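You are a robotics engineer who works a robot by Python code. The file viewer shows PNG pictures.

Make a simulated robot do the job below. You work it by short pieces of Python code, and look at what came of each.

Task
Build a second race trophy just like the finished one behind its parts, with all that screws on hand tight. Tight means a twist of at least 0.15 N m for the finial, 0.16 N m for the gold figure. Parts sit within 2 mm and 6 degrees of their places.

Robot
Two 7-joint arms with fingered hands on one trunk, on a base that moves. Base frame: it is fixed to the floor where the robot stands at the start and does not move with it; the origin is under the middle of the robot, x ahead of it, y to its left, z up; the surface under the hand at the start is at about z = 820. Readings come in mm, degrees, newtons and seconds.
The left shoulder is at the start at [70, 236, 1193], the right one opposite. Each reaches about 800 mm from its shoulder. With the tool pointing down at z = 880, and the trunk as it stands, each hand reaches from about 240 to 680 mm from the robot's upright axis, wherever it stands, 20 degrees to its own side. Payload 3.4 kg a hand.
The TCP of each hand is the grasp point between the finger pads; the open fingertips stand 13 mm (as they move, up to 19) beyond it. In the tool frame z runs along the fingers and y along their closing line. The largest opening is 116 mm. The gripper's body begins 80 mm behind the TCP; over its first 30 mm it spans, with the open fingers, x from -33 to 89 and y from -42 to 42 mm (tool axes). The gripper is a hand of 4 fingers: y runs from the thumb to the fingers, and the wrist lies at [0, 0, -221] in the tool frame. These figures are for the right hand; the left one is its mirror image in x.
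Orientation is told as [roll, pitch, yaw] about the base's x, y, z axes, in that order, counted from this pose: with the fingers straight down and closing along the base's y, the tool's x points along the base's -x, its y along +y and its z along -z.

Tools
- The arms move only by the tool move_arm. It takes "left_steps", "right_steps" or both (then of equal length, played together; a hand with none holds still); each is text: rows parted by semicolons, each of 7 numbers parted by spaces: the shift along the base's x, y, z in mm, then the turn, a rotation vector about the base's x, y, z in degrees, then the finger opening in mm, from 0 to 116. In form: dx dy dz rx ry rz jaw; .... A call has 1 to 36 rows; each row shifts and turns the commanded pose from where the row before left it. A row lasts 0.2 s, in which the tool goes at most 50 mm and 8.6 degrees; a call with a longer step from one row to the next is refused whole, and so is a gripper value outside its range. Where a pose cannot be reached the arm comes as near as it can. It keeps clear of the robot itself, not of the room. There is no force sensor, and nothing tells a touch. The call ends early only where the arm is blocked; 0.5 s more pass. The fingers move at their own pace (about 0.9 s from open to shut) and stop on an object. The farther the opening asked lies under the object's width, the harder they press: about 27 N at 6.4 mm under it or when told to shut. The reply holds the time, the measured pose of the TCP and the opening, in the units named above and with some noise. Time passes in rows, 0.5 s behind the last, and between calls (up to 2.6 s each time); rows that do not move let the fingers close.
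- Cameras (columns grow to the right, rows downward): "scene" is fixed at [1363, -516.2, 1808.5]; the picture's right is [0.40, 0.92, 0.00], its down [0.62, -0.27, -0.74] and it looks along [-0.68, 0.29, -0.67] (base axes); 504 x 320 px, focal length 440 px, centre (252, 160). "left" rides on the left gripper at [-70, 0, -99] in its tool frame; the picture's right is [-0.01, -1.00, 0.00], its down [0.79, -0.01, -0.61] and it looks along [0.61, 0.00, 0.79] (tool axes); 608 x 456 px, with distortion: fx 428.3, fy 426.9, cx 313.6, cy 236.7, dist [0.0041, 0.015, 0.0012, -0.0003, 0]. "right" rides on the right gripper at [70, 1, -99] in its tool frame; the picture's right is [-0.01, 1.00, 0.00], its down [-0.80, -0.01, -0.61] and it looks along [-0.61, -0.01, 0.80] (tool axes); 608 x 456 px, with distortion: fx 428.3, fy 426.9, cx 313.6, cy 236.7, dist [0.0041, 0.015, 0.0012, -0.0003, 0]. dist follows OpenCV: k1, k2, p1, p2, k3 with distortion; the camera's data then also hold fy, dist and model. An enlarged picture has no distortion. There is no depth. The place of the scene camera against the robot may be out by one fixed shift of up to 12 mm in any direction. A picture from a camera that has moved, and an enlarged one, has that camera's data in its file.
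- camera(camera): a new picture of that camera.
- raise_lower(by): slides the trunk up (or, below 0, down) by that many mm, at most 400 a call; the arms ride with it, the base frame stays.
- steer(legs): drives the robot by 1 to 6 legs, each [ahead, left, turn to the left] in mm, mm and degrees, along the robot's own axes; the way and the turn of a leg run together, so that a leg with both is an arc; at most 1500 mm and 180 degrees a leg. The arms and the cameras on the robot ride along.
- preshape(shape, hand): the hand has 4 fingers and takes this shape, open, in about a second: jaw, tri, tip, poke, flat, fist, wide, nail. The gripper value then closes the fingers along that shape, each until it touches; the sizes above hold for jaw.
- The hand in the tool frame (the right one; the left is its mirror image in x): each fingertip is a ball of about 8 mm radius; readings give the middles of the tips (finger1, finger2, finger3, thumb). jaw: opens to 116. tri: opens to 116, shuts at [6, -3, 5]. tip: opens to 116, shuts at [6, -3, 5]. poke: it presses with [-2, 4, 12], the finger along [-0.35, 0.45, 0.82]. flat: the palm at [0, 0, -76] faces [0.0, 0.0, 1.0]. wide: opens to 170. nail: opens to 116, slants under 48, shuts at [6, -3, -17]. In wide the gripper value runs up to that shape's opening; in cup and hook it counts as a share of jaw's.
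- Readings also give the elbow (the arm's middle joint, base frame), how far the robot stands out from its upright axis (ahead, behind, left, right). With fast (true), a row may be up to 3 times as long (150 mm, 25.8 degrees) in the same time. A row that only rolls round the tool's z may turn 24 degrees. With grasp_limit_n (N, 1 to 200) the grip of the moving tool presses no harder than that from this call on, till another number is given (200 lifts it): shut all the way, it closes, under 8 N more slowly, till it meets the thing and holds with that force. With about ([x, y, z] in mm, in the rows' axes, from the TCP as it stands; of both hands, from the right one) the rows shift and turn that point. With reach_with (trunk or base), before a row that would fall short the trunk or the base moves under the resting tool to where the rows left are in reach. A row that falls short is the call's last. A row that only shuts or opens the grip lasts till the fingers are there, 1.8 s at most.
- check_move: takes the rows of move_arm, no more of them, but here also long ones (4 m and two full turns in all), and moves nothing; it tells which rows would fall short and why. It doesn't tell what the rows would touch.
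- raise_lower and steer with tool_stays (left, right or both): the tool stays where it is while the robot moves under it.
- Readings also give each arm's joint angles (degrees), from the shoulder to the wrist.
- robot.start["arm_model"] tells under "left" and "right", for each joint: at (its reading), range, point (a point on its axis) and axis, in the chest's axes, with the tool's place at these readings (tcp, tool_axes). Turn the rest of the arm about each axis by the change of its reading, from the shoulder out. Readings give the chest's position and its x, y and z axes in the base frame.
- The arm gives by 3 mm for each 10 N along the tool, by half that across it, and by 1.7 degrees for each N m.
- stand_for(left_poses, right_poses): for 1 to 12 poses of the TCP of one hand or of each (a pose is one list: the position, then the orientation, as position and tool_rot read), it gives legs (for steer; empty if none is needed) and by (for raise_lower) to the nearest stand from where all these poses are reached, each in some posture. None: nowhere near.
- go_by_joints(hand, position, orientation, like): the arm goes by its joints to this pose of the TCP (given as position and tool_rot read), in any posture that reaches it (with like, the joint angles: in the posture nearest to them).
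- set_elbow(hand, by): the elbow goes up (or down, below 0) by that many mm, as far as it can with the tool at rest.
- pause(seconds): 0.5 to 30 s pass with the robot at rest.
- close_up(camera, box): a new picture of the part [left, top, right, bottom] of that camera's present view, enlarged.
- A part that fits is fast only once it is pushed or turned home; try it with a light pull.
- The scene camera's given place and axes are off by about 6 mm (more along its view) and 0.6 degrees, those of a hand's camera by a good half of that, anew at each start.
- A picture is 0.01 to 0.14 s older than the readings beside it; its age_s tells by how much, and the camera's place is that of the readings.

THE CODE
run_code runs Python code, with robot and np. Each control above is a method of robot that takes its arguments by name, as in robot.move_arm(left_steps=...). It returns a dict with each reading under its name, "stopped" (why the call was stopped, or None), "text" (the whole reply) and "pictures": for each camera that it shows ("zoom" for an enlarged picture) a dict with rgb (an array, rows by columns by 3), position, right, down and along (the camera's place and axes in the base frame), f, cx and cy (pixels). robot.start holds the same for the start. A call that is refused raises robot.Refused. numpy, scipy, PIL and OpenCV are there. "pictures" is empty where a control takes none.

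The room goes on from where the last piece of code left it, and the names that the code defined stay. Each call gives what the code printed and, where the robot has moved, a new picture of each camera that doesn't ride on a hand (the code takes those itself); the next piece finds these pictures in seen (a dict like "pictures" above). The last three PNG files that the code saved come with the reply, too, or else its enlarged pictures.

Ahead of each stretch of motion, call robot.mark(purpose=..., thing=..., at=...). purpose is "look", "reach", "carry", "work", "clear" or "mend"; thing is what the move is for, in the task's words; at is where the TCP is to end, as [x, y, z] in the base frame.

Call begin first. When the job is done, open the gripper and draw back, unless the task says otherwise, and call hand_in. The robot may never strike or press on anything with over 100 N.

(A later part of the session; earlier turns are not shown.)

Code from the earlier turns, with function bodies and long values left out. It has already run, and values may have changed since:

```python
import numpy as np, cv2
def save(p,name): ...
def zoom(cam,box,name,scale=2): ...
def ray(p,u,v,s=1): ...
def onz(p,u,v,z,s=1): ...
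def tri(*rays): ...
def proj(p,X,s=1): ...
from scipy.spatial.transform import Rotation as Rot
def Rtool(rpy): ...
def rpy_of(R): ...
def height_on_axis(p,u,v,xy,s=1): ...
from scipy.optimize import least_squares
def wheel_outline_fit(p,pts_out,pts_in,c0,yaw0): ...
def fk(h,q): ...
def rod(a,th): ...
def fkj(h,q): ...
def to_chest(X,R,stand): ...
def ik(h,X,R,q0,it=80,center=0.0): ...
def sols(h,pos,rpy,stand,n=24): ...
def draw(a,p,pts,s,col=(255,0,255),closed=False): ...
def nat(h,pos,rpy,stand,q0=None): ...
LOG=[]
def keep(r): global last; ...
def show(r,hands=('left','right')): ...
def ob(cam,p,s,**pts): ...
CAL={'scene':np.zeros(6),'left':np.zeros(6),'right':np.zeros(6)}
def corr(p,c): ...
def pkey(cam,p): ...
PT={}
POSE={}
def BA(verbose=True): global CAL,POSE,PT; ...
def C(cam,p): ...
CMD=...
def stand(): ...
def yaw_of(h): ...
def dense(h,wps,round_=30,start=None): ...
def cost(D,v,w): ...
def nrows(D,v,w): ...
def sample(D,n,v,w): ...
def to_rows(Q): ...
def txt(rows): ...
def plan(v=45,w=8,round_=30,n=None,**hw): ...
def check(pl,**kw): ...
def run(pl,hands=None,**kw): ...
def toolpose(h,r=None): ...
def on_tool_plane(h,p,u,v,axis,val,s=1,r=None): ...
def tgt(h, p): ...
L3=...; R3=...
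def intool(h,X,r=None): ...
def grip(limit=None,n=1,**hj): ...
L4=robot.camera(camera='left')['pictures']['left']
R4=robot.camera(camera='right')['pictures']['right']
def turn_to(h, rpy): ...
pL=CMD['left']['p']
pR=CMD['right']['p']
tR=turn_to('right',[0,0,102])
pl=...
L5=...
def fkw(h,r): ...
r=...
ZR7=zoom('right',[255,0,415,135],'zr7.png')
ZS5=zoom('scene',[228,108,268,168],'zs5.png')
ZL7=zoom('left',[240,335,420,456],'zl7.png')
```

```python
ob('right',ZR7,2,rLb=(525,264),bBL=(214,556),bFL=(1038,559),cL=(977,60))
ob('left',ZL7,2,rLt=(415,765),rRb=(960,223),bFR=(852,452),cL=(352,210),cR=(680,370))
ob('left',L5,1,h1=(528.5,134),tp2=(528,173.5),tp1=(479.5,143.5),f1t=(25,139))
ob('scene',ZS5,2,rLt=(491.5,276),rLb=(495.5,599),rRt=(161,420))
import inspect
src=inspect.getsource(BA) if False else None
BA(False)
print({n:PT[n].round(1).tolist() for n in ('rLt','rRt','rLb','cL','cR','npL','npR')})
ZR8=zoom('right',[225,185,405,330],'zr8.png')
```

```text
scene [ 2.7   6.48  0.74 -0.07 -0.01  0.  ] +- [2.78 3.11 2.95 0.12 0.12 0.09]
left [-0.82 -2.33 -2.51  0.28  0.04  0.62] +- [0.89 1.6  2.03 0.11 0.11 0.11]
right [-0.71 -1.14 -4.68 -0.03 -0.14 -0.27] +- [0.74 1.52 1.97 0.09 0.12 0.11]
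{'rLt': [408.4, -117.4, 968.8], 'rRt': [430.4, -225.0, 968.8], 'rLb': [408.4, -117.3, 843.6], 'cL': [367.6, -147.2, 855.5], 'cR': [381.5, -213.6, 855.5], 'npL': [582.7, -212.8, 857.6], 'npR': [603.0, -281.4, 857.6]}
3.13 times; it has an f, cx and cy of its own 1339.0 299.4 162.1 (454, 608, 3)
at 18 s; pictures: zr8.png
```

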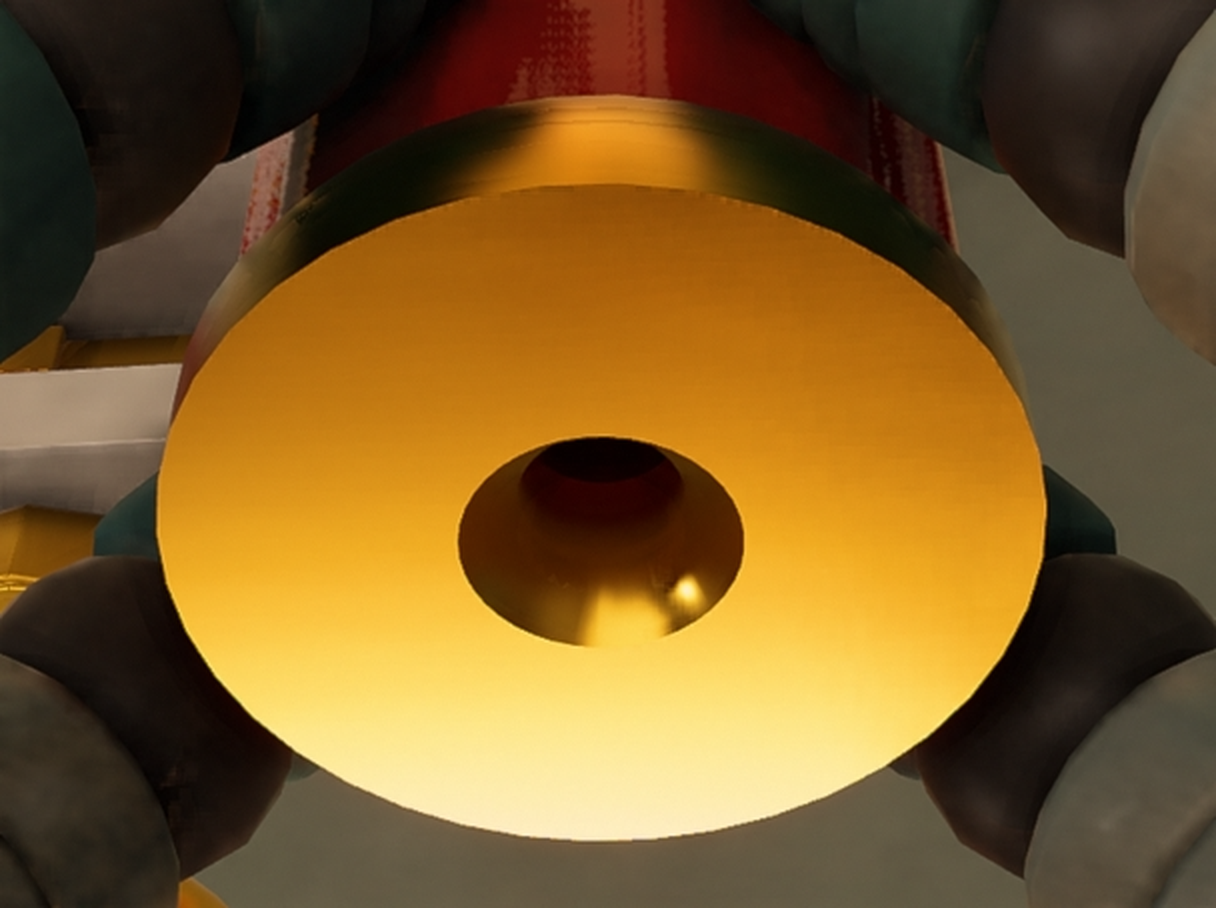

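```python
TH=np.linspace(0,2*np.pi,720,endpoint=False)
def ring(c,ax,r,th=TH):
    ax=np.array(ax,float)/np.linalg.norm(ax); e1=np.cross(ax,[0,1,0]); e1/=np.linalg.norm(e1); e2=np.cross(ax,e1)
    return c+r*(np.outer(np.cos(th),e1)+np.outer(np.sin(th),e2))
def projN(p,X,s=1):
    Y=np.array(X,float)-p['position']; z=Y@p['along']; x=Y@p['right']/z; y=Y@p['down']/z
    if p.get('dist') is not None:
        k1,k2,p1,p2,k3=p['dist']; r2=x*x+y*y; k=1+k1*r2+k2*r2*r2+k3*r2**3
        x,y=x*k+2*p1*x*y+p2*(r2+2*x*x), y*k+p1*(r2+2*y*y)+2*p2*x*y
    return np.c_[p['cx']+p['f']*x,p['cy']+p.get('fy',p['f'])*y]*s, z
def ext(p,X,s,**e):  # residuals in mm of the extremes l,r,t,b
    uv,z=projN(p,X,s); k=z.mean()/p['f']/s
    f=dict(l=uv[:,0].min(),r=uv[:,0].max(),t=uv[:,1].min(),b=uv[:,1].max()); return [(f[n]-v)*k for n,v in e.items()]
def fit_col(items,x0,Rc=18.0,Lc=100.0):
    def res(x):
        B=x[:3]; ax=np.array([x[3]/100,x[4]/100,1]); ax/=np.linalg.norm(ax); out=[]
        for p,s,part,wgt,e in items:
            X={'bot':np.r_[ring(B,ax,Rc),ring(B+6*ax,ax,Rc)],'top':ring(B+Lc*ax,ax,Rc)}[part]
            out+=[wgt*q for q in ext(p,X,s,**e)]
        return out
    r=least_squares(res,x0); print('bottom',r.x[:3].round(2),'lean mm/100',r.x[3:].round(2),'res',np.round(r.fun,2)); return r.x
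cR7=C('right',ZR7); cR8=C('right',ZR8); cS5=C('scene',ZS5)
it=[(cR7,2,'bot',1,dict(l=185,r=753,t=517)),(cR8,2,'top',1,dict(l=157,r=1046,t=184,b=841))]
x=fit_col(it,[408,-117,997,0,0]); x=fit_col(it+[(cS5,2,'bot',0.5,dict(l=427,r=561,b=239))],x)
x=fit_col(it+[(cS5,2,'bot',0.5,dict(l=427,r=561,b=239))],x,Rc=18.2)
print('rod',PT['rLt'],'pose corr',POSE[pkey('right',ZR7)], 'cam',cR7['position'])
print('rod by this cam',onz(cR7,525,264,PT['rLb'][2],2), proj(cR7,PT['rLb']+[0,0,70],2), proj(cS5,PT['rLt'],2))
```

```text
bottom [ 412.23 -118.64  999.6 ] lean mm/100 [-1.49  0.43] res [ 0.08 -0.08 -0.02  0.03 -0.03 -0.04  0.08]
bottom [ 412.25 -118.44  999.33] lean mm/100 [-1.55  0.41] res [ 0.06 -0.16  0.1   0.09 -0.08 -0.04  0.02  0.15 -0.45 -0.06]
bottom [ 412.15 -118.17  998.84] lean mm/100 [-1.54  0.65] res [-0.03  0.04  0.04  0.    0.   -0.03  0.08  0.17 -0.25  0.13]
rod [ 408.38 -117.36  968.77] pose corr [-0.31 -0.59  0.59  0.05 -0.04 -0.01] cam [ 424.24 -190.39 1180.91]
rod by this cam [ 408.04 -117.27  843.63] [522.45 449.1 ] [492.17 275.95]
at 18 s; pictures: none, as the robot has not moved
```

```python
pR=CMD['right']['p']; t=np.array([0.35,0.88,0])
pl=plan(v=15,right=[(pR+[-2.6,0.4,-24],t,0)])
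robot.mark(purpose='carry',thing='red column',at=[408,-117,926])
run(pl)
ZR7=zoom('right',[255,0,415,135],'zr7.png'); ZR8=robot.close_up(camera='right',box=[225,185,405,330])['pictures']['zoom']
ZS5=zoom('scene',[228,108,268,168],'zs5.png')
ZL7=zoom('left',[240,335,420,456],'zl7.png')
```

```text
t 19.4 stopped: None | base [129.8, -20.8, -14.9] chest [134.3, -24.9, 1244.5]
  right [405.4, -119.4, 1057.5] [0.4, -0.6, 102.0] open 11.4 q [99.9, 24.6, -90.7, 127.5, -80.5, 86.8, 75.6] 
     tips [[19.0, 12.1, 3.6], [-18.5, 12.0, 3.8], [-18.4, -12.6, 3.5], [18.7, -10.7, 3.2]]
   cmd right [ 405.9 -117.9 1056.7] [  0.8  -0.5 102. ] meas-cmd [-0.5 -1.5  0.8]
3.36 times; it has an f, cx and cy of its own 1439.0 232.1 797.3 (454, 608, 3)
5.33 times; it has an f, cx and cy of its own 2344.5 273.3 277.3 (320, 504, 3)
3.38 times; it has an f, cx and cy of its own 1448.4 248.5 -309.9 (454, 608, 3)
at 19 s; pictures: scene, zr7.png, zs5.png, zl7.png
```

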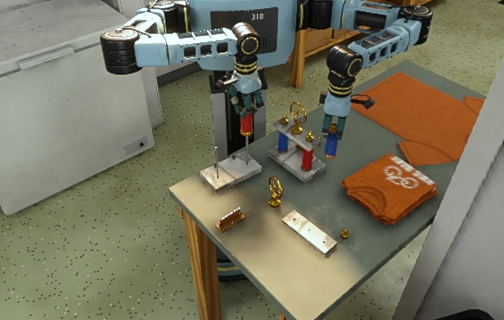

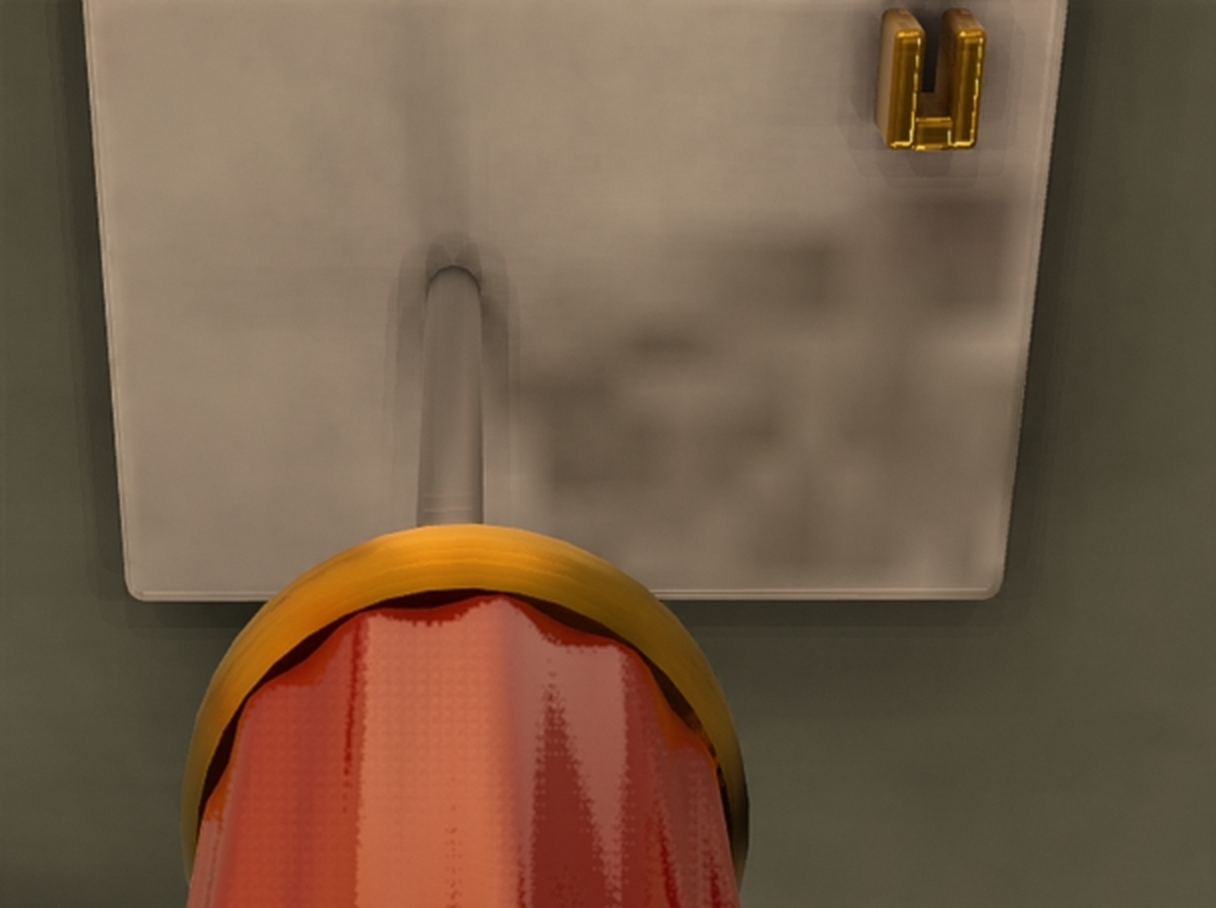

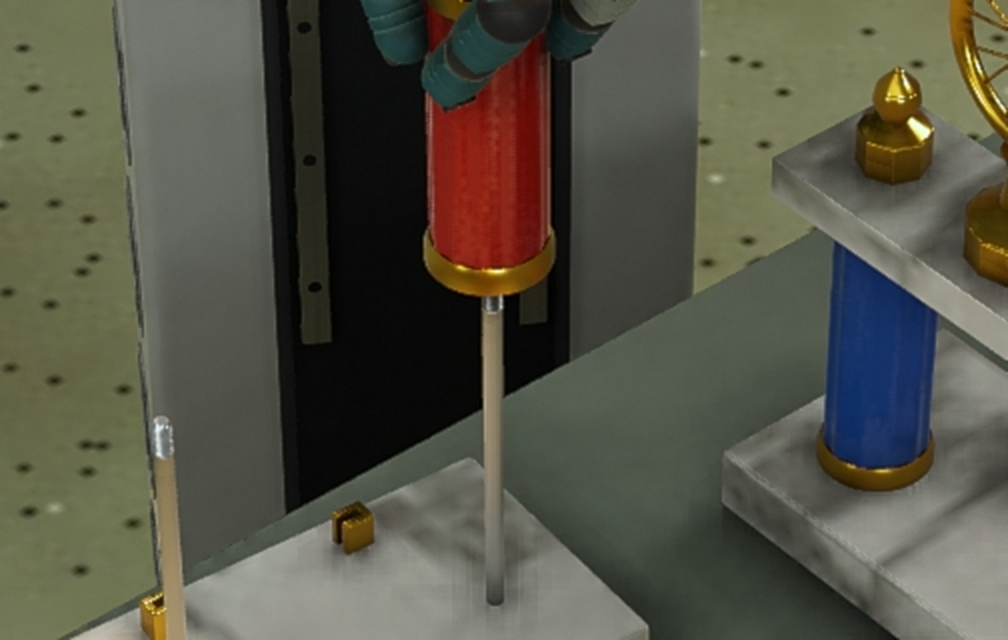

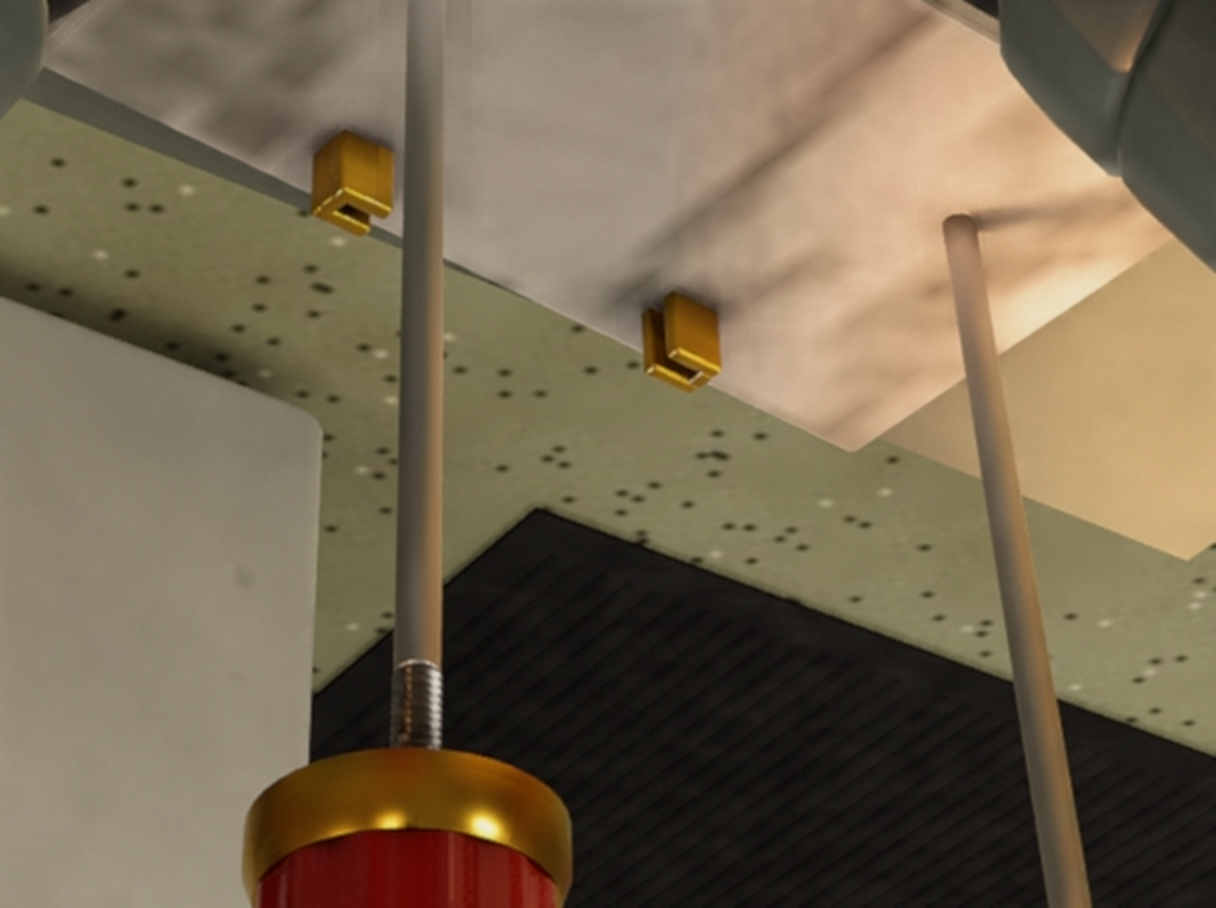

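```python
ob('right',ZR7,2,rLb=(454,293),bBL=(128,603),bFL=(1001,600),cL=(936,76))
BA(False)
cR7=C('right',ZR7); cS5=C('scene',ZS5); cL7=C('left',ZL7)
it=[(cR7,2,'bot',1,dict(l=182,r=749,t=524)),(cS5,2,'bot',0.7,dict(l=423.5,r=556,b=296)),(cL7,2,'bot',1,dict(l=243,r=572,t=747)),(C('right',ZR8),2,'top',0.5,dict(l=157,r=1046,t=184,b=841))]
x=fit_col(it,[408,-117,975,0,0],Rc=18.2); print(PT['rLt'],PT['rLb'],POSE[pkey('right',ZR7)])
```

```text
scene [ 2.61  6.98  0.53 -0.04 -0.    0.02] +- [2.73 3.14 2.89 0.12 0.11 0.08]
left [-0.91 -2.29 -2.68  0.28  0.05  0.63] +- [0.89 1.6  2.03 0.11 0.11 0.11]
right [-0.71 -1.19 -4.6  -0.02 -0.14 -0.24] +- [0.72 1.52 1.96 0.09 0.12 0.11]
bottom [ 407.2  -117.41  975.65] lean mm/100 [0.08 0.17] res [-0.03 -0.05 -0.13  0.38 -0.29 -0.05  0.12 -0.24  0.05  0.06 -0.08  0.01 -0.03]
[ 408.28 -117.31  968.9 ] [ 408.24 -117.28  843.84] [ 0.03 -0.52  0.52  0.04 -0.01  0.01]
at 19 s; pictures: none, as the robot has not moved
```

```python
pR=CMD['right']['p']
rows=np.array([[0.9,0.1,-2,0,0,0,0],[0,0,-5,0,0,0,0],[0,0,-7,0,0,0,0],[0,0,-12,0,0,0,0],[0,0,-20,0,0,0,0],[0,0,-22,0,0,0,0],[0,0,-16,0,0,0,0],[0,0,-8,0,0,0,0]],float)
run({'right':rows})
ZR7=zoom('right',[215,0,445,172],'zr7.png'); ZR8=zoom('right',[225,185,405,330],'zr8.png')
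ZS5=zoom('scene',[228,108,268,168],'zs5.png')
```

```text
t 21.6 stopped: None | base [129.8, -20.8, -14.9] chest [134.3, -24.9, 1244.5]
  right [406.4, -117.3, 966.0] [0.4, -0.6, 102.0] open 11.4 q [91.2, 23.0, -102.4, 126.4, -95.9, 79.3, 76.8] 
     tips [[19.0, 12.1, 3.6], [-18.5, 12.0, 3.8], [-18.4, -12.6, 3.5], [18.7, -10.7, 3.2]]
   cmd right [ 406.8 -117.8  964.7] [  0.8  -0.5 102. ] meas-cmd [-0.4  0.5  1.3]
2.64 times; it has an f, cx and cy of its own 1129.0 260.7 625.4 (454, 608, 3)
3.13 times; it has an f, cx and cy of its own 1339.0 299.4 162.1 (454, 608, 3)
5.33 times; it has an f, cx and cy of its own 2344.5 273.3 277.3 (320, 504, 3)
at 22 s; pictures: scene, zr7.png, zr8.png, zs5.png
```

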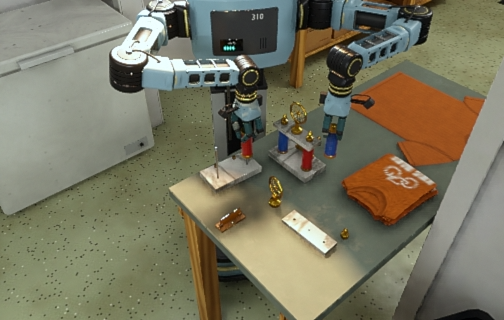

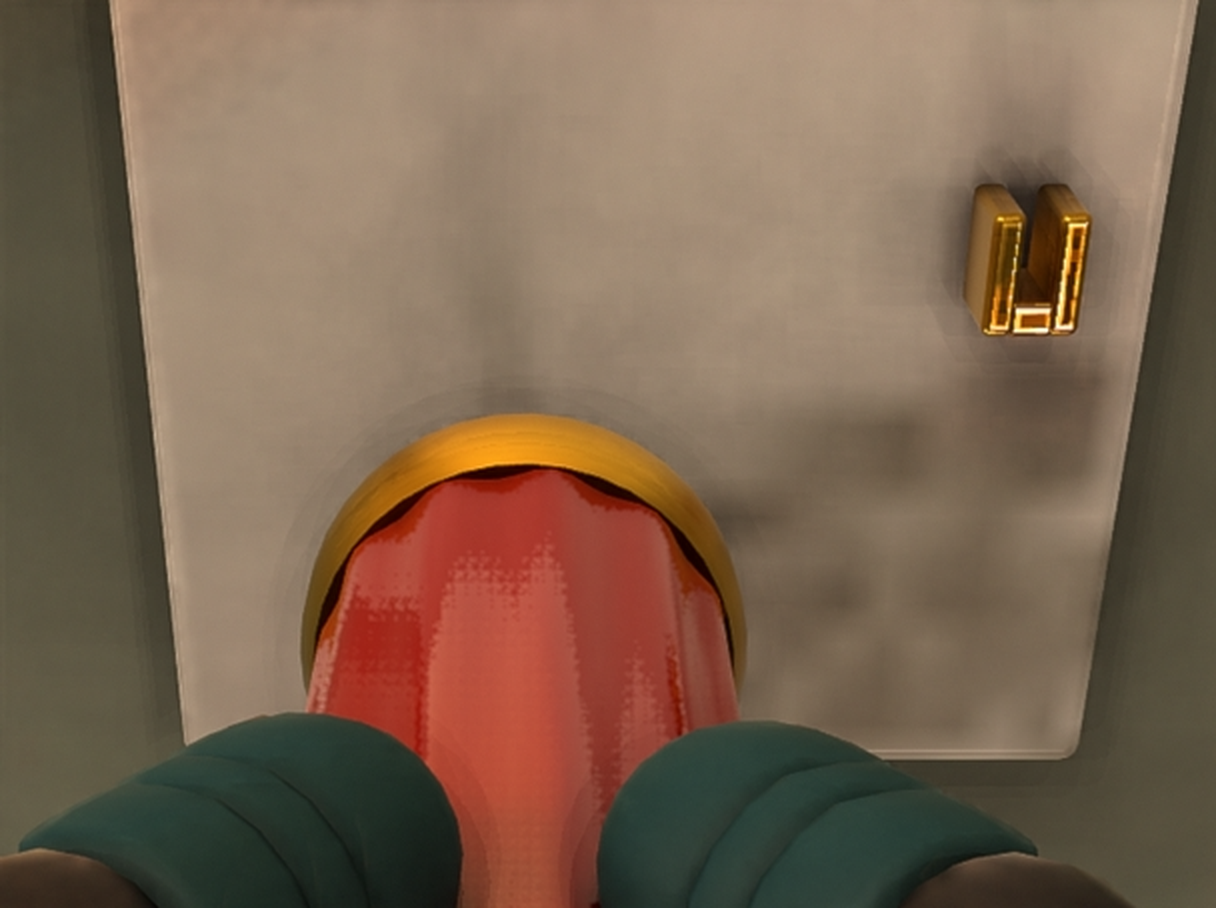

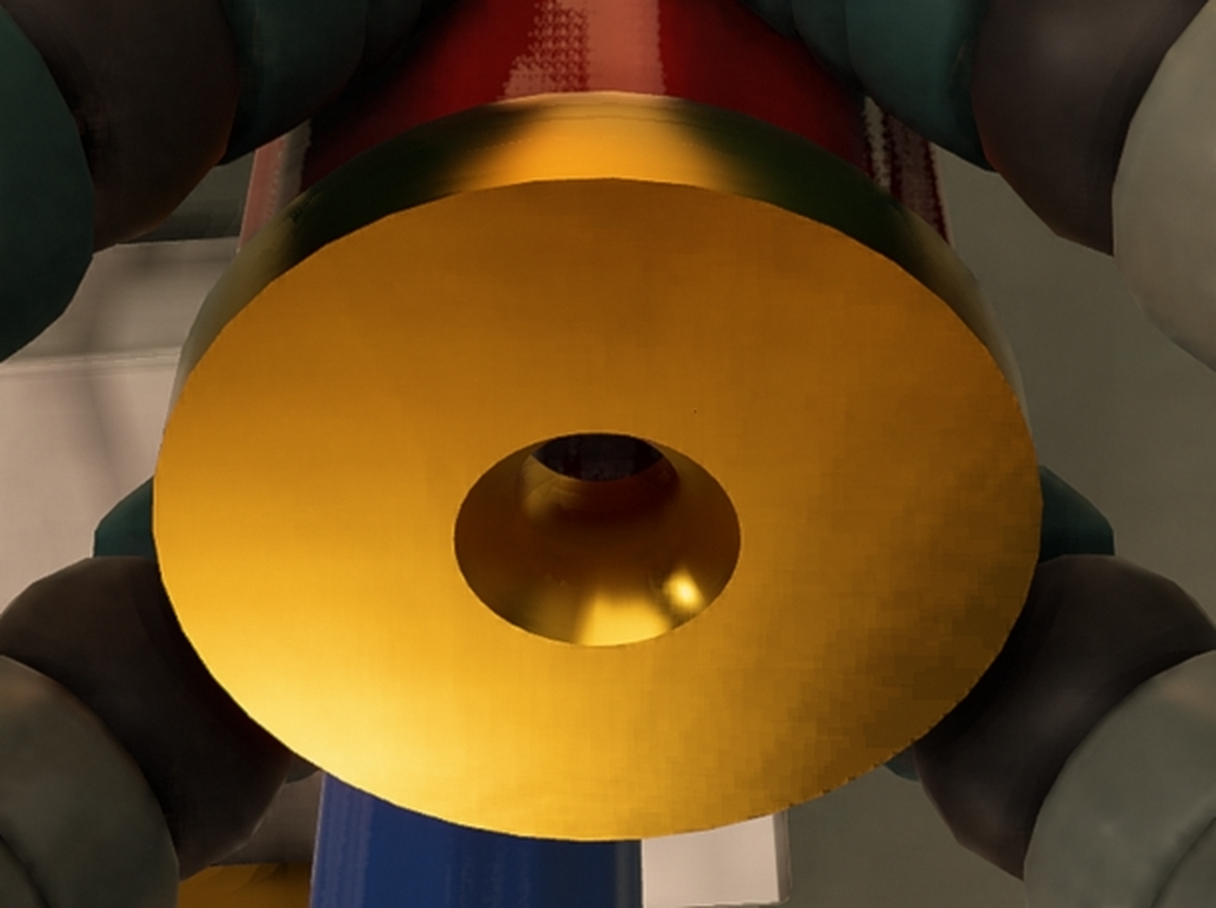

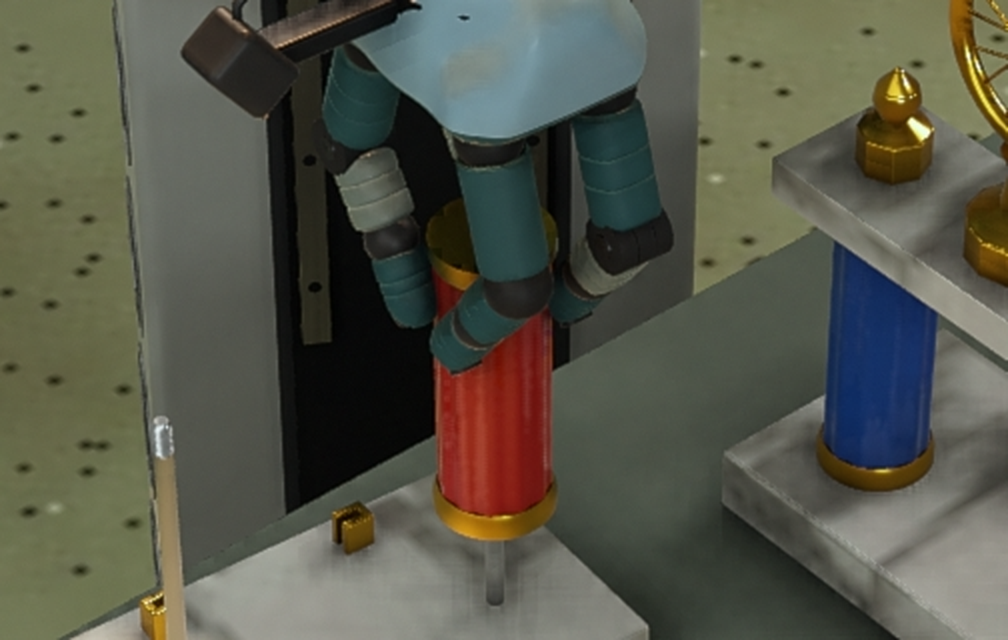

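```python
rows=np.array([[0,0,-z,0,0,0,0] for z in (5,7,8,9,7,3,1.8)],float)
run({'right':rows})
ZR7=zoom('right',[215,0,445,172],'zr7.png'); ZR8=zoom('right',[225,185,405,330],'zr8.png')
ZS5=zoom('scene',[228,118,268,178],'zs5.png')
```

```text
t 23.7 stopped: None | base [129.8, -20.8, -14.9] chest [134.2, -24.8, 1244.5]
  right [407.4, -118.4, 924.5] [0.4, -0.5, 102.0] open 11.4 q [87.2, 22.0, -107.1, 124.0, -102.2, 76.1, 76.9] 
     tips [[19.0, 12.1, 3.6], [-18.5, 12.0, 3.8], [-18.4, -12.6, 3.5], [18.7, -10.7, 3.2]]
   cmd right [ 406.8 -117.8  923.9] [  0.8  -0.5 102. ] meas-cmd [ 0.6 -0.6  0.6]
2.64 times; it has an f, cx and cy of its own 1129.0 260.7 625.4 (454, 608, 3)
3.13 times; it has an f, cx and cy of its own 1339.0 299.4 162.1 (454, 608, 3)
5.33 times; it has an f, cx and cy of its own 2344.5 273.3 224.0 (320, 504, 3)
at 24 s; pictures: scene, zr7.png, zr8.png, zs5.png
```

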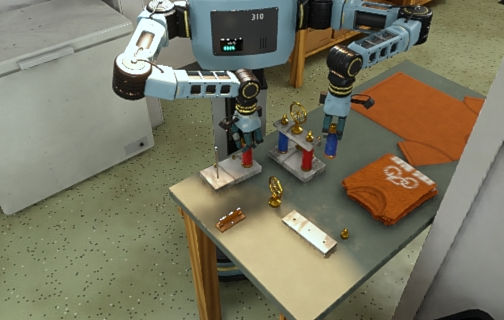

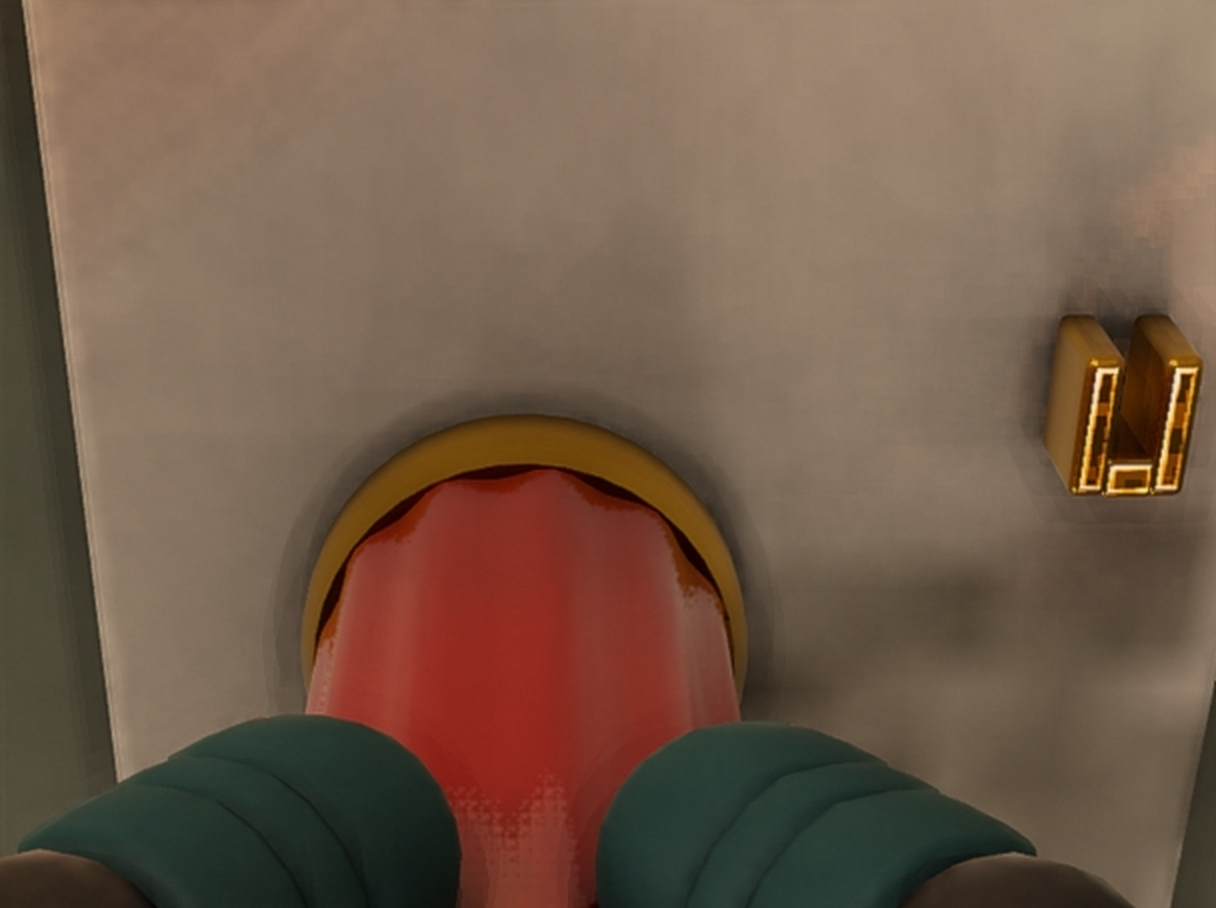

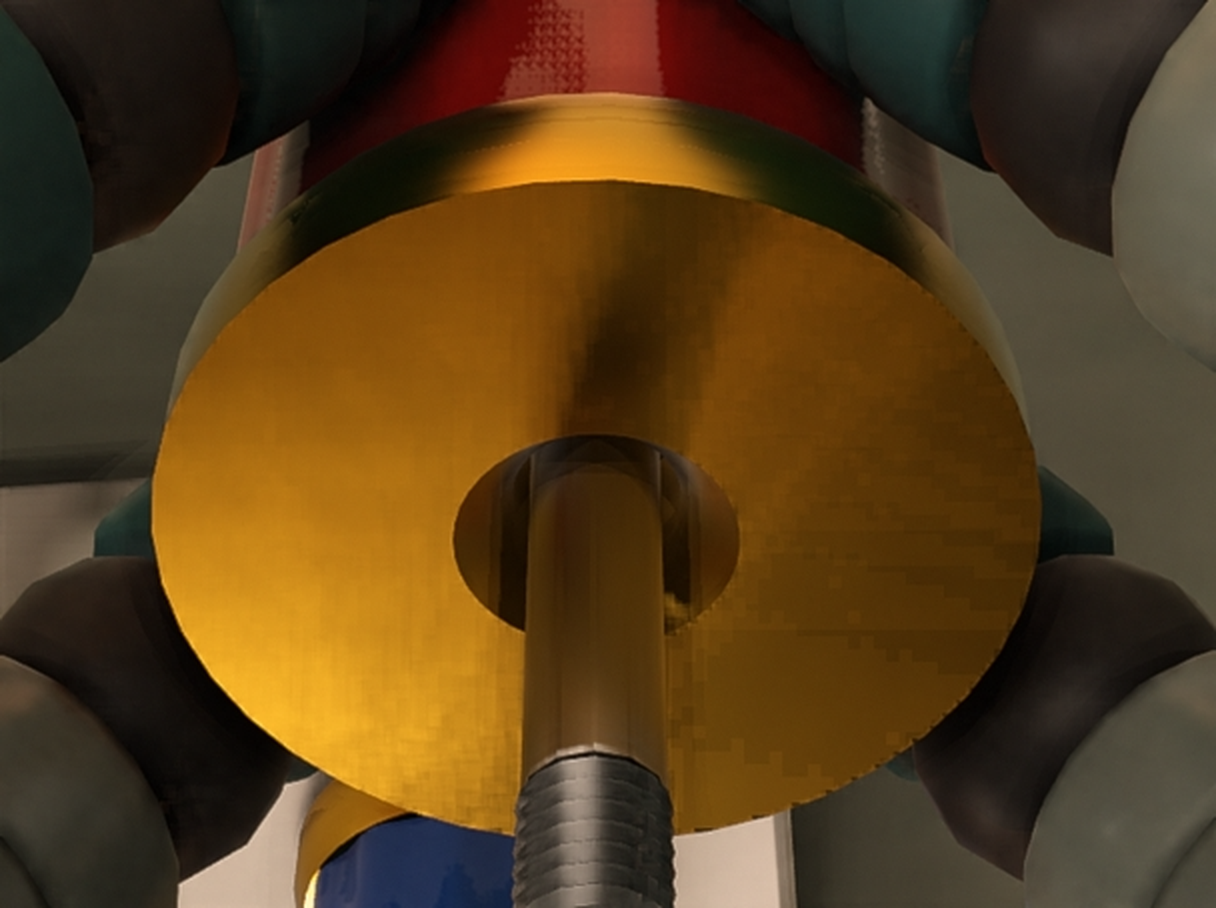

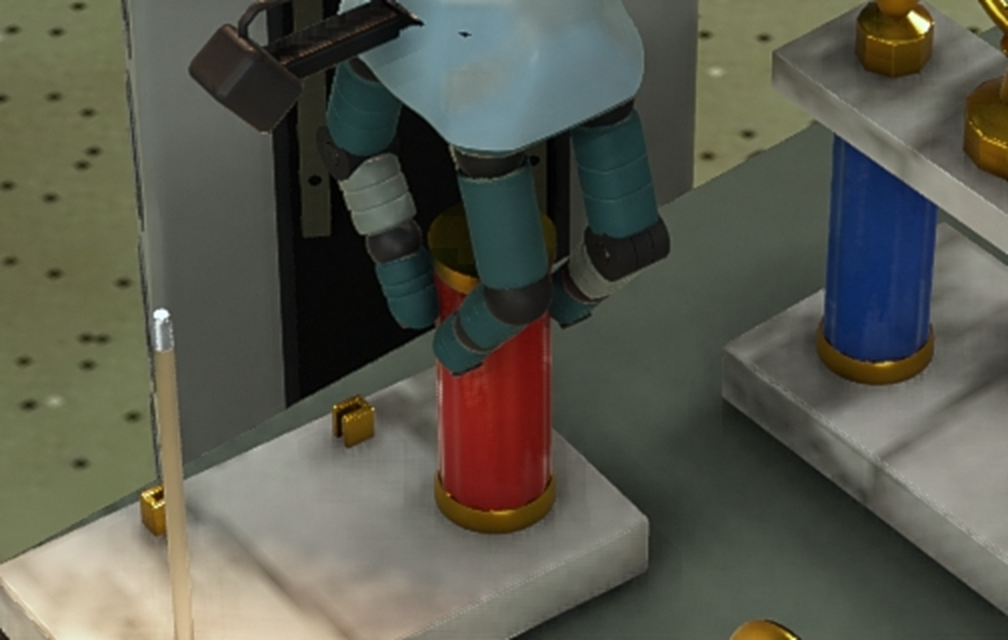

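```python
robot.mark(purpose='clear',thing='red column',at=[407,-118,1000])
grip(right=44)
pR=CMD['right']['p']; tR=turn_to('right',[0.1,0,106.5])
pl=plan(v=45,right=[(pR+[0,0,95],0,44),([535,-207,1010],tR*0.7,34),([592.8,-247.6,930],tR,26),([592.8,-247.6,872],tR,26)],round_=[35,50,30])
r=check(pl)
if 'fall short' not in r['text']:
    robot.mark(purpose='reach',thing='name plate',at=[593,-247,855])
    run(pl)
    R6=robot.camera(camera='right')['pictures']['right']; save(R6,'r6.png')
    ZR9=zoom('right',[200,0,430,290],'zr9.png')
```

```text
t 25.5 stopped: None | base [129.8, -20.8, -14.9] chest [134.3, -24.9, 1244.5]
  right [407.5, -118.4, 924.3] [0.4, -0.5, 102.0] open 45.3 q [87.2, 22.0, -107.1, 124.0, -102.3, 76.1, 76.9] 
     tips [[19.4, 30.1, 3.6], [-18.7, 30.5, 5.0], [-19.2, -29.9, 3.2], [18.6, -31.0, 3.5]]
   cmd right [ 406.8 -117.8  923.9] [  0.8  -0.5 102. ] meas-cmd [ 0.7 -0.6  0.4]
{'right': 11} every row is in reach
right fingertips at the last pose, as now bent (base frame): [[569.0, -274.0, 868.0], [558.0, -238.0, 867.0], [616.0, -221.0, 868.0], [628.0, -257.0, 868.0]]
t 28.4 stopped: None | base [129.8, -20.8, -14.9] chest [134.2, -25.1, 1240.4]
  right [590.6, -246.4, 873.3] [-0.4, 0.0, 106.6] open 25.9 q [82.1, 25.2, -105.1, 82.4, -95.3, 70.5, 27.7] 
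     tips [[18.8, 21.0, 5.5], [-19.5, 20.8, 5.2], [-18.3, -20.4, 5.2], [19.4, -20.4, 4.6]]
   cmd right [ 592.8 -247.6  872. ] [  0.1   0.  106.5] meas-cmd [-2.2  1.2  1.3]
1.56 times; it has an f, cx and cy of its own 669.3 301.7 370.7 (454, 608, 3)
at 28 s; pictures: scene, r6.png, zr9.png
```

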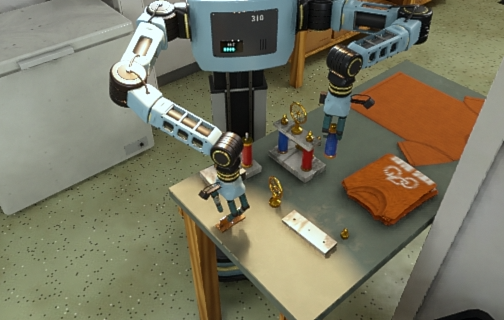

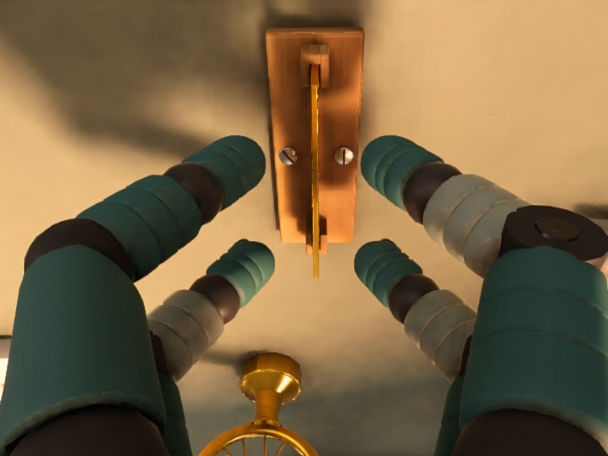

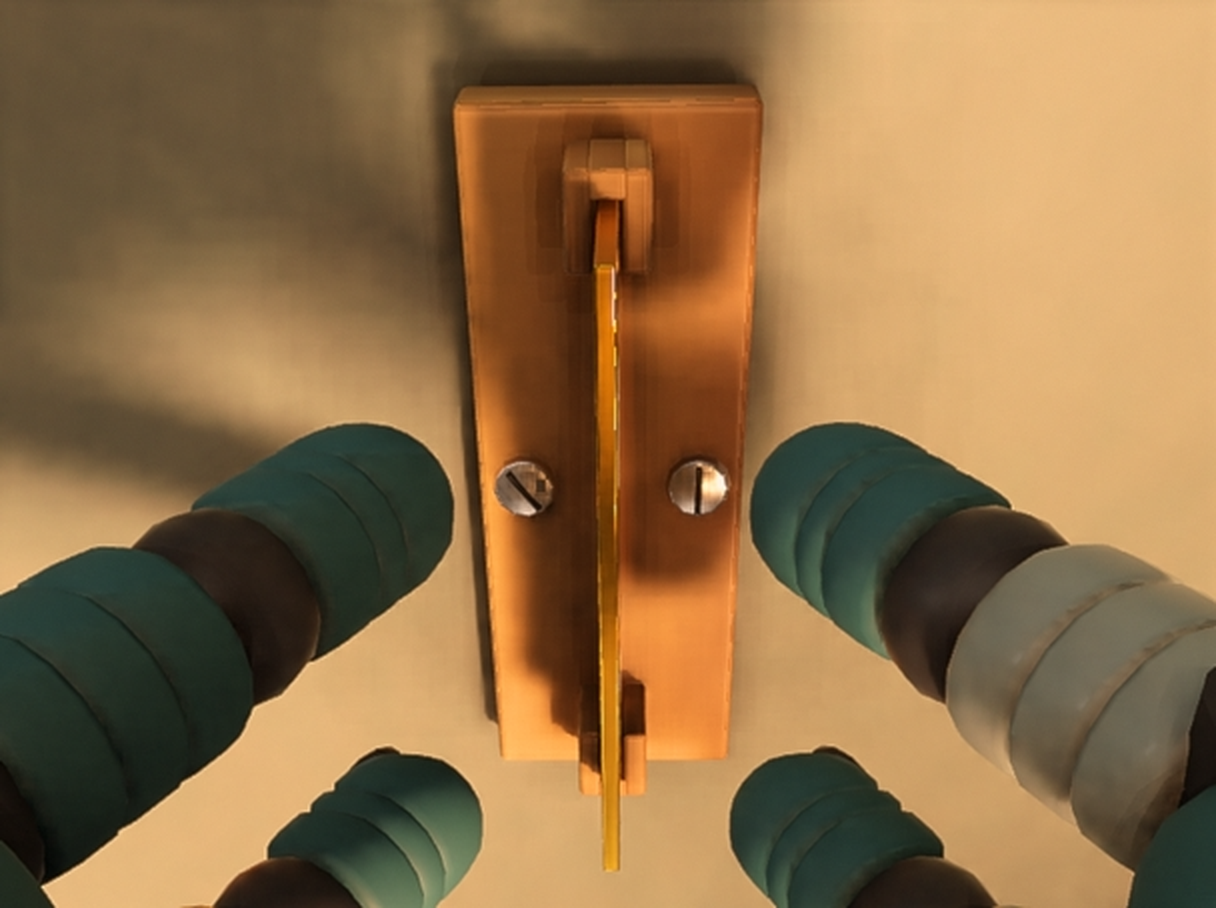

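```python
ob('right',ZR9,2,npR=(606.5,266),npL=(611.5,870)); BA(False)
def cam_in_tool(h,p,r=None):
    P,R=toolpose(h,r); q=corr(p,CAL[h]); q=dict(q)
    q['position']=R.T@(q['position']-P)
    for k in('right','down','along'): q[k]=R.T@q[k]
    return q
ct=cam_in_tool('right',ZR9); print(ct['position'],ct['along'],ct['right'])
for z in (14,15,16,17):
    a=onz(ct,606.5,266,z,2); b=onz(ct,611.5,870,z,2); print(z,a,b,np.linalg.norm(a-b))
print('tips', [on_tool_plane('right',corr(ZR9,CAL['right']),u,v,2,5,2) for u,v in ((454,500),(751,500),(482,820),(730,820))])
print(PT['npR'],PT['npL'],POSE[pkey('right',ZR9)])
```

```text
scene [ 2.58  6.81  1.1  -0.04 -0.    0.02] +- [2.7  3.13 2.83 0.12 0.11 0.08]
left [-0.94 -2.13 -2.59  0.28  0.05  0.64] +- [0.88 1.59 2.02 0.11 0.11 0.11]
right [-0.64 -1.35 -4.68 -0.03 -0.14 -0.24] +- [0.7  1.51 1.95 0.09 0.12 0.1 ]
[  73.79   -0.81 -102.61] [-0.61 -0.01  0.8 ] [-0.01  1.    0.  ]
14 [36.44 -1.41 14.  ] [-34.2   -1.45  14.  ] 70.63852020717523
15 [36.12 -1.41 15.  ] [-35.13  -1.45  15.  ] 71.24431170904411
16 [35.8  -1.42 16.  ] [-36.05  -1.46  16.  ] 71.85010321091298
17 [35.48 -1.42 17.  ] [-36.98  -1.46  17.  ] 72.45589471278186
tips [array([ 18.86, -15.1 ,   5.  ]), array([18.64, 11.29,  5.  ]), array([-18.59, -15.06,   5.  ]), array([-18.77,  11.18,   5.  ])]
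[ 602.76 -281.24  857.95] [ 582.43 -212.75  857.94] [-0.18 -0.65 -0.26  0.02 -0.01  0.  ]
at 28 s; pictures: none, as the robot has not moved
```

```python
CAL['right'][0]+=1.5
rows=np.array([[-0.3,-0.25,-7,0,0,0,20],[0,0,-8,0,0,0,16],[0,0,-3.5,0,0,0,12]],float)
run({'right':rows})
grip(18,right=0)
ZR9=zoom('right',[200,60,430,350],'zr9.png')
```

```text
t 29.6 stopped: None | base [129.8, -20.8, -14.9] chest [134.2, -25.1, 1240.4]
  right [589.8, -248.9, 855.0] [-0.4, 0.0, 106.6] open 12.8 q [80.1, 24.2, -105.8, 80.2, -96.4, 68.6, 27.1] 
     tips [[18.6, 12.4, 3.7], [-19.3, 11.7, 3.6], [-18.2, -12.0, 4.3], [18.6, -14.0, 3.9]]
   cmd right [ 592.5 -247.8  853.5] [  0.1   0.  106.5] meas-cmd [-2.7 -1.1  1.5]
t 30.9 stopped: None | base [129.8, -20.8, -14.9] chest [134.4, -25.1, 1240.4]
  right [590.0, -249.0, 854.9] [-0.4, 0.0, 106.5] open 0.0 q [80.1, 24.2, -105.8, 80.2, -96.4, 68.6, 27.1] 
     tips [[19.4, 6.5, 4.4], [-19.6, 7.4, 3.9], [-18.5, -5.5, 3.9], [19.0, -4.7, 2.9]]
   cmd right [ 592.5 -247.8  853.5] [  0.1   0.  106.5] meas-cmd [-2.5 -1.2  1.4]
1.56 times; it has an f, cx and cy of its own 669.1 301.7 276.9 (454, 608, 3)
at 31 s; pictures: scene, zr9.png
```

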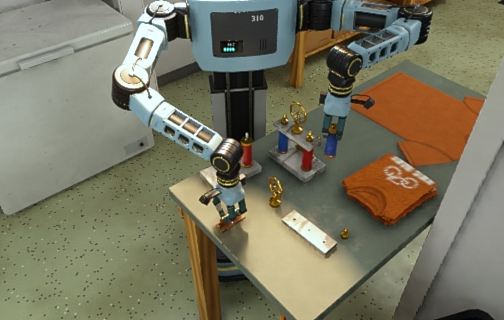

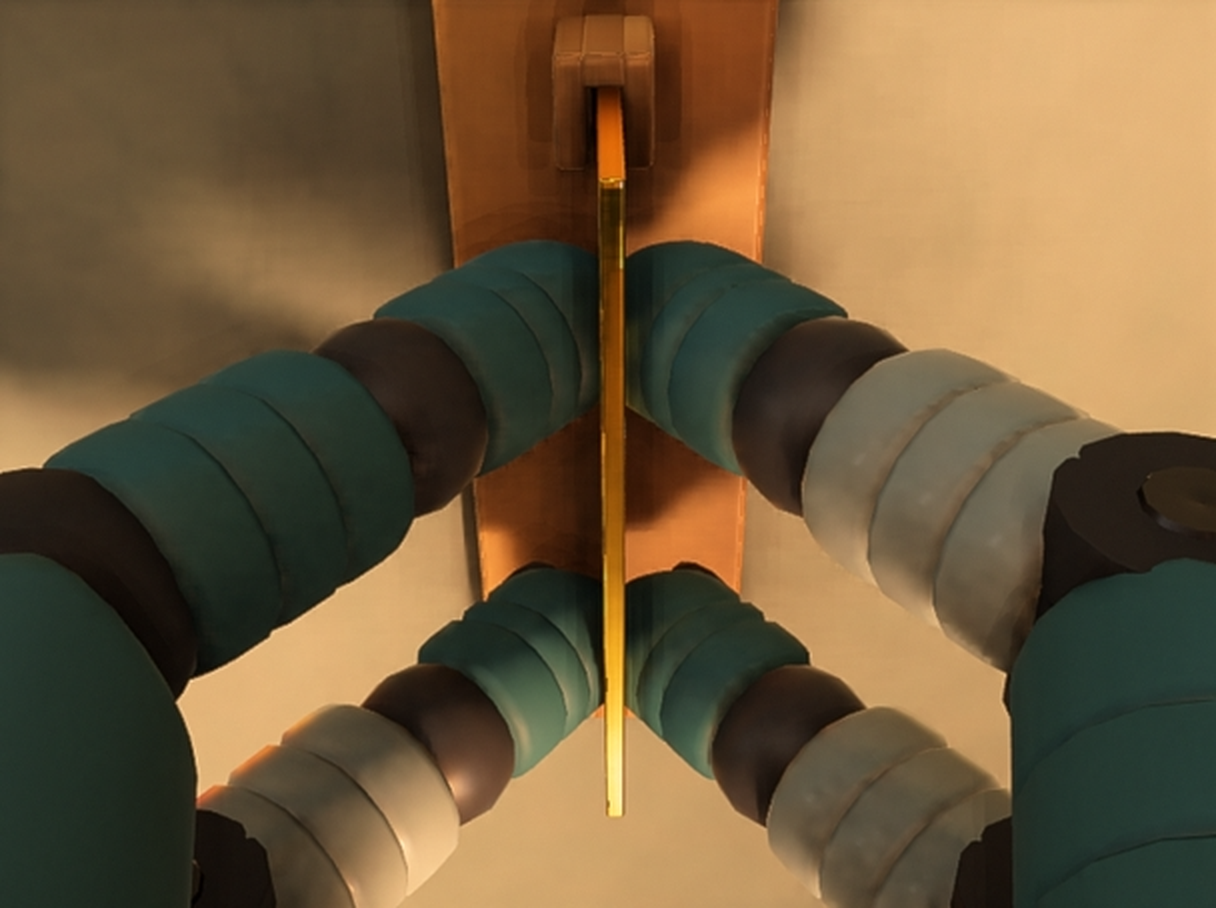

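```python
slotc=(PT['cL']+PT['cR'])/2; d=PT['rLb']-PT['rRb']; print(slotc,np.degrees(np.arctan2(d[1],d[0])), [np.degrees(np.arctan2(*(PT[a]-PT[b])[[1,0]])) for a,b in (('cL','cR'),('bBL','bBR'),('bFL','bFR'))])
pR=CMD['right']['p']; tR=turn_to('right',[0.5,0,101.7])
run({'right':np.array([[0,0,4,0,0,0,0],[0,0,8,0,0,0,0],[0,0,12,0,0,0,0]],float)}) if False else None
pl=plan(v=42,right=[(pR+[0,0,70],0,0),([520,-225,1015],tR*0.4,0),([slotc[0]+0.5,slotc[1],1020],tR,0),([slotc[0]+0.5,slotc[1],898],tR,0)],round_=[35,50,35])
rows=pl['right']; f=rows[0].copy(); rows=np.vstack([f*0.3,f*0.7,rows[1:]]); pl['right']=rows
r=check(pl); print(np.cumsum(rows[:,:3],0)+pR)
if 'fall short' not in r['text']:
    robot.mark(purpose='carry',thing='name plate',at=[374,-180,870])
    run(pl)
    ZR9=zoom('right',[200,20,430,310],'zr9.png')
    ZR10=zoom('right',[260,30,370,125],'zr10.png')
    ZS5=zoom('scene',[205,130,255,180],'zs5.png')
```

```text
[ 374.38 -180.51  855.7 ] 101.60862789274393 [np.float64(101.6453560210607), np.float64(101.65917986324465), np.float64(101.87446891292132)]
{'right': 13} every row is in reach
right fingertips at the last pose, as now bent (base frame): [[372.0, -200.0, 894.0], [364.0, -163.0, 894.0], [376.0, -161.0, 894.0], [384.0, -198.0, 895.0]]
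[[ 592.5  -247.85  859.73]
 [ 592.5  -247.85  874.28]
 [ 589.   -246.75  915.51]
 [ 570.15 -240.81  951.7 ]
 [ 544.58 -232.75  983.45]
 [ 512.44 -222.74 1007.36]
 [ 473.94 -210.88 1016.55]
 [ 434.23 -198.71 1017.96]
 [ 394.63 -186.57 1017.42]
 [ 374.89 -180.52  985.28]
 [ 374.88 -180.51  943.72]
 [ 374.88 -180.51  912.55]
 [ 374.88 -180.51  898.  ]]
t 34.1 stopped: None | base [129.8, -20.8, -14.9] chest [134.2, -25.4, 1244.5]
  right [375.9, -180.1, 897.1] [0.2, -0.1, 101.8] open 0.0 q [84.9, 36.1, -113.5, 133.6, -111.9, 74.2, 74.6] 
     tips [[19.4, 6.5, 4.4], [-19.6, 7.4, 3.9], [-18.5, -5.5, 3.9], [19.0, -4.7, 2.9]]
   cmd right [ 374.9 -180.5  898. ] [  0.5   0.  101.7] meas-cmd [ 1.   0.4 -0.9]
1.56 times; it has an f, cx and cy of its own 669.1 301.7 339.4 (454, 608, 3)
4.77 times; it has an f, cx and cy of its own 2043.4 297.1 989.0 (454, 608, 3)
6.40 times; it has an f, cx and cy of its own 2813.4 392.8 192.0 (320, 504, 3)
at 34 s; pictures: scene, zr9.png, zr10.png, zs5.png
```

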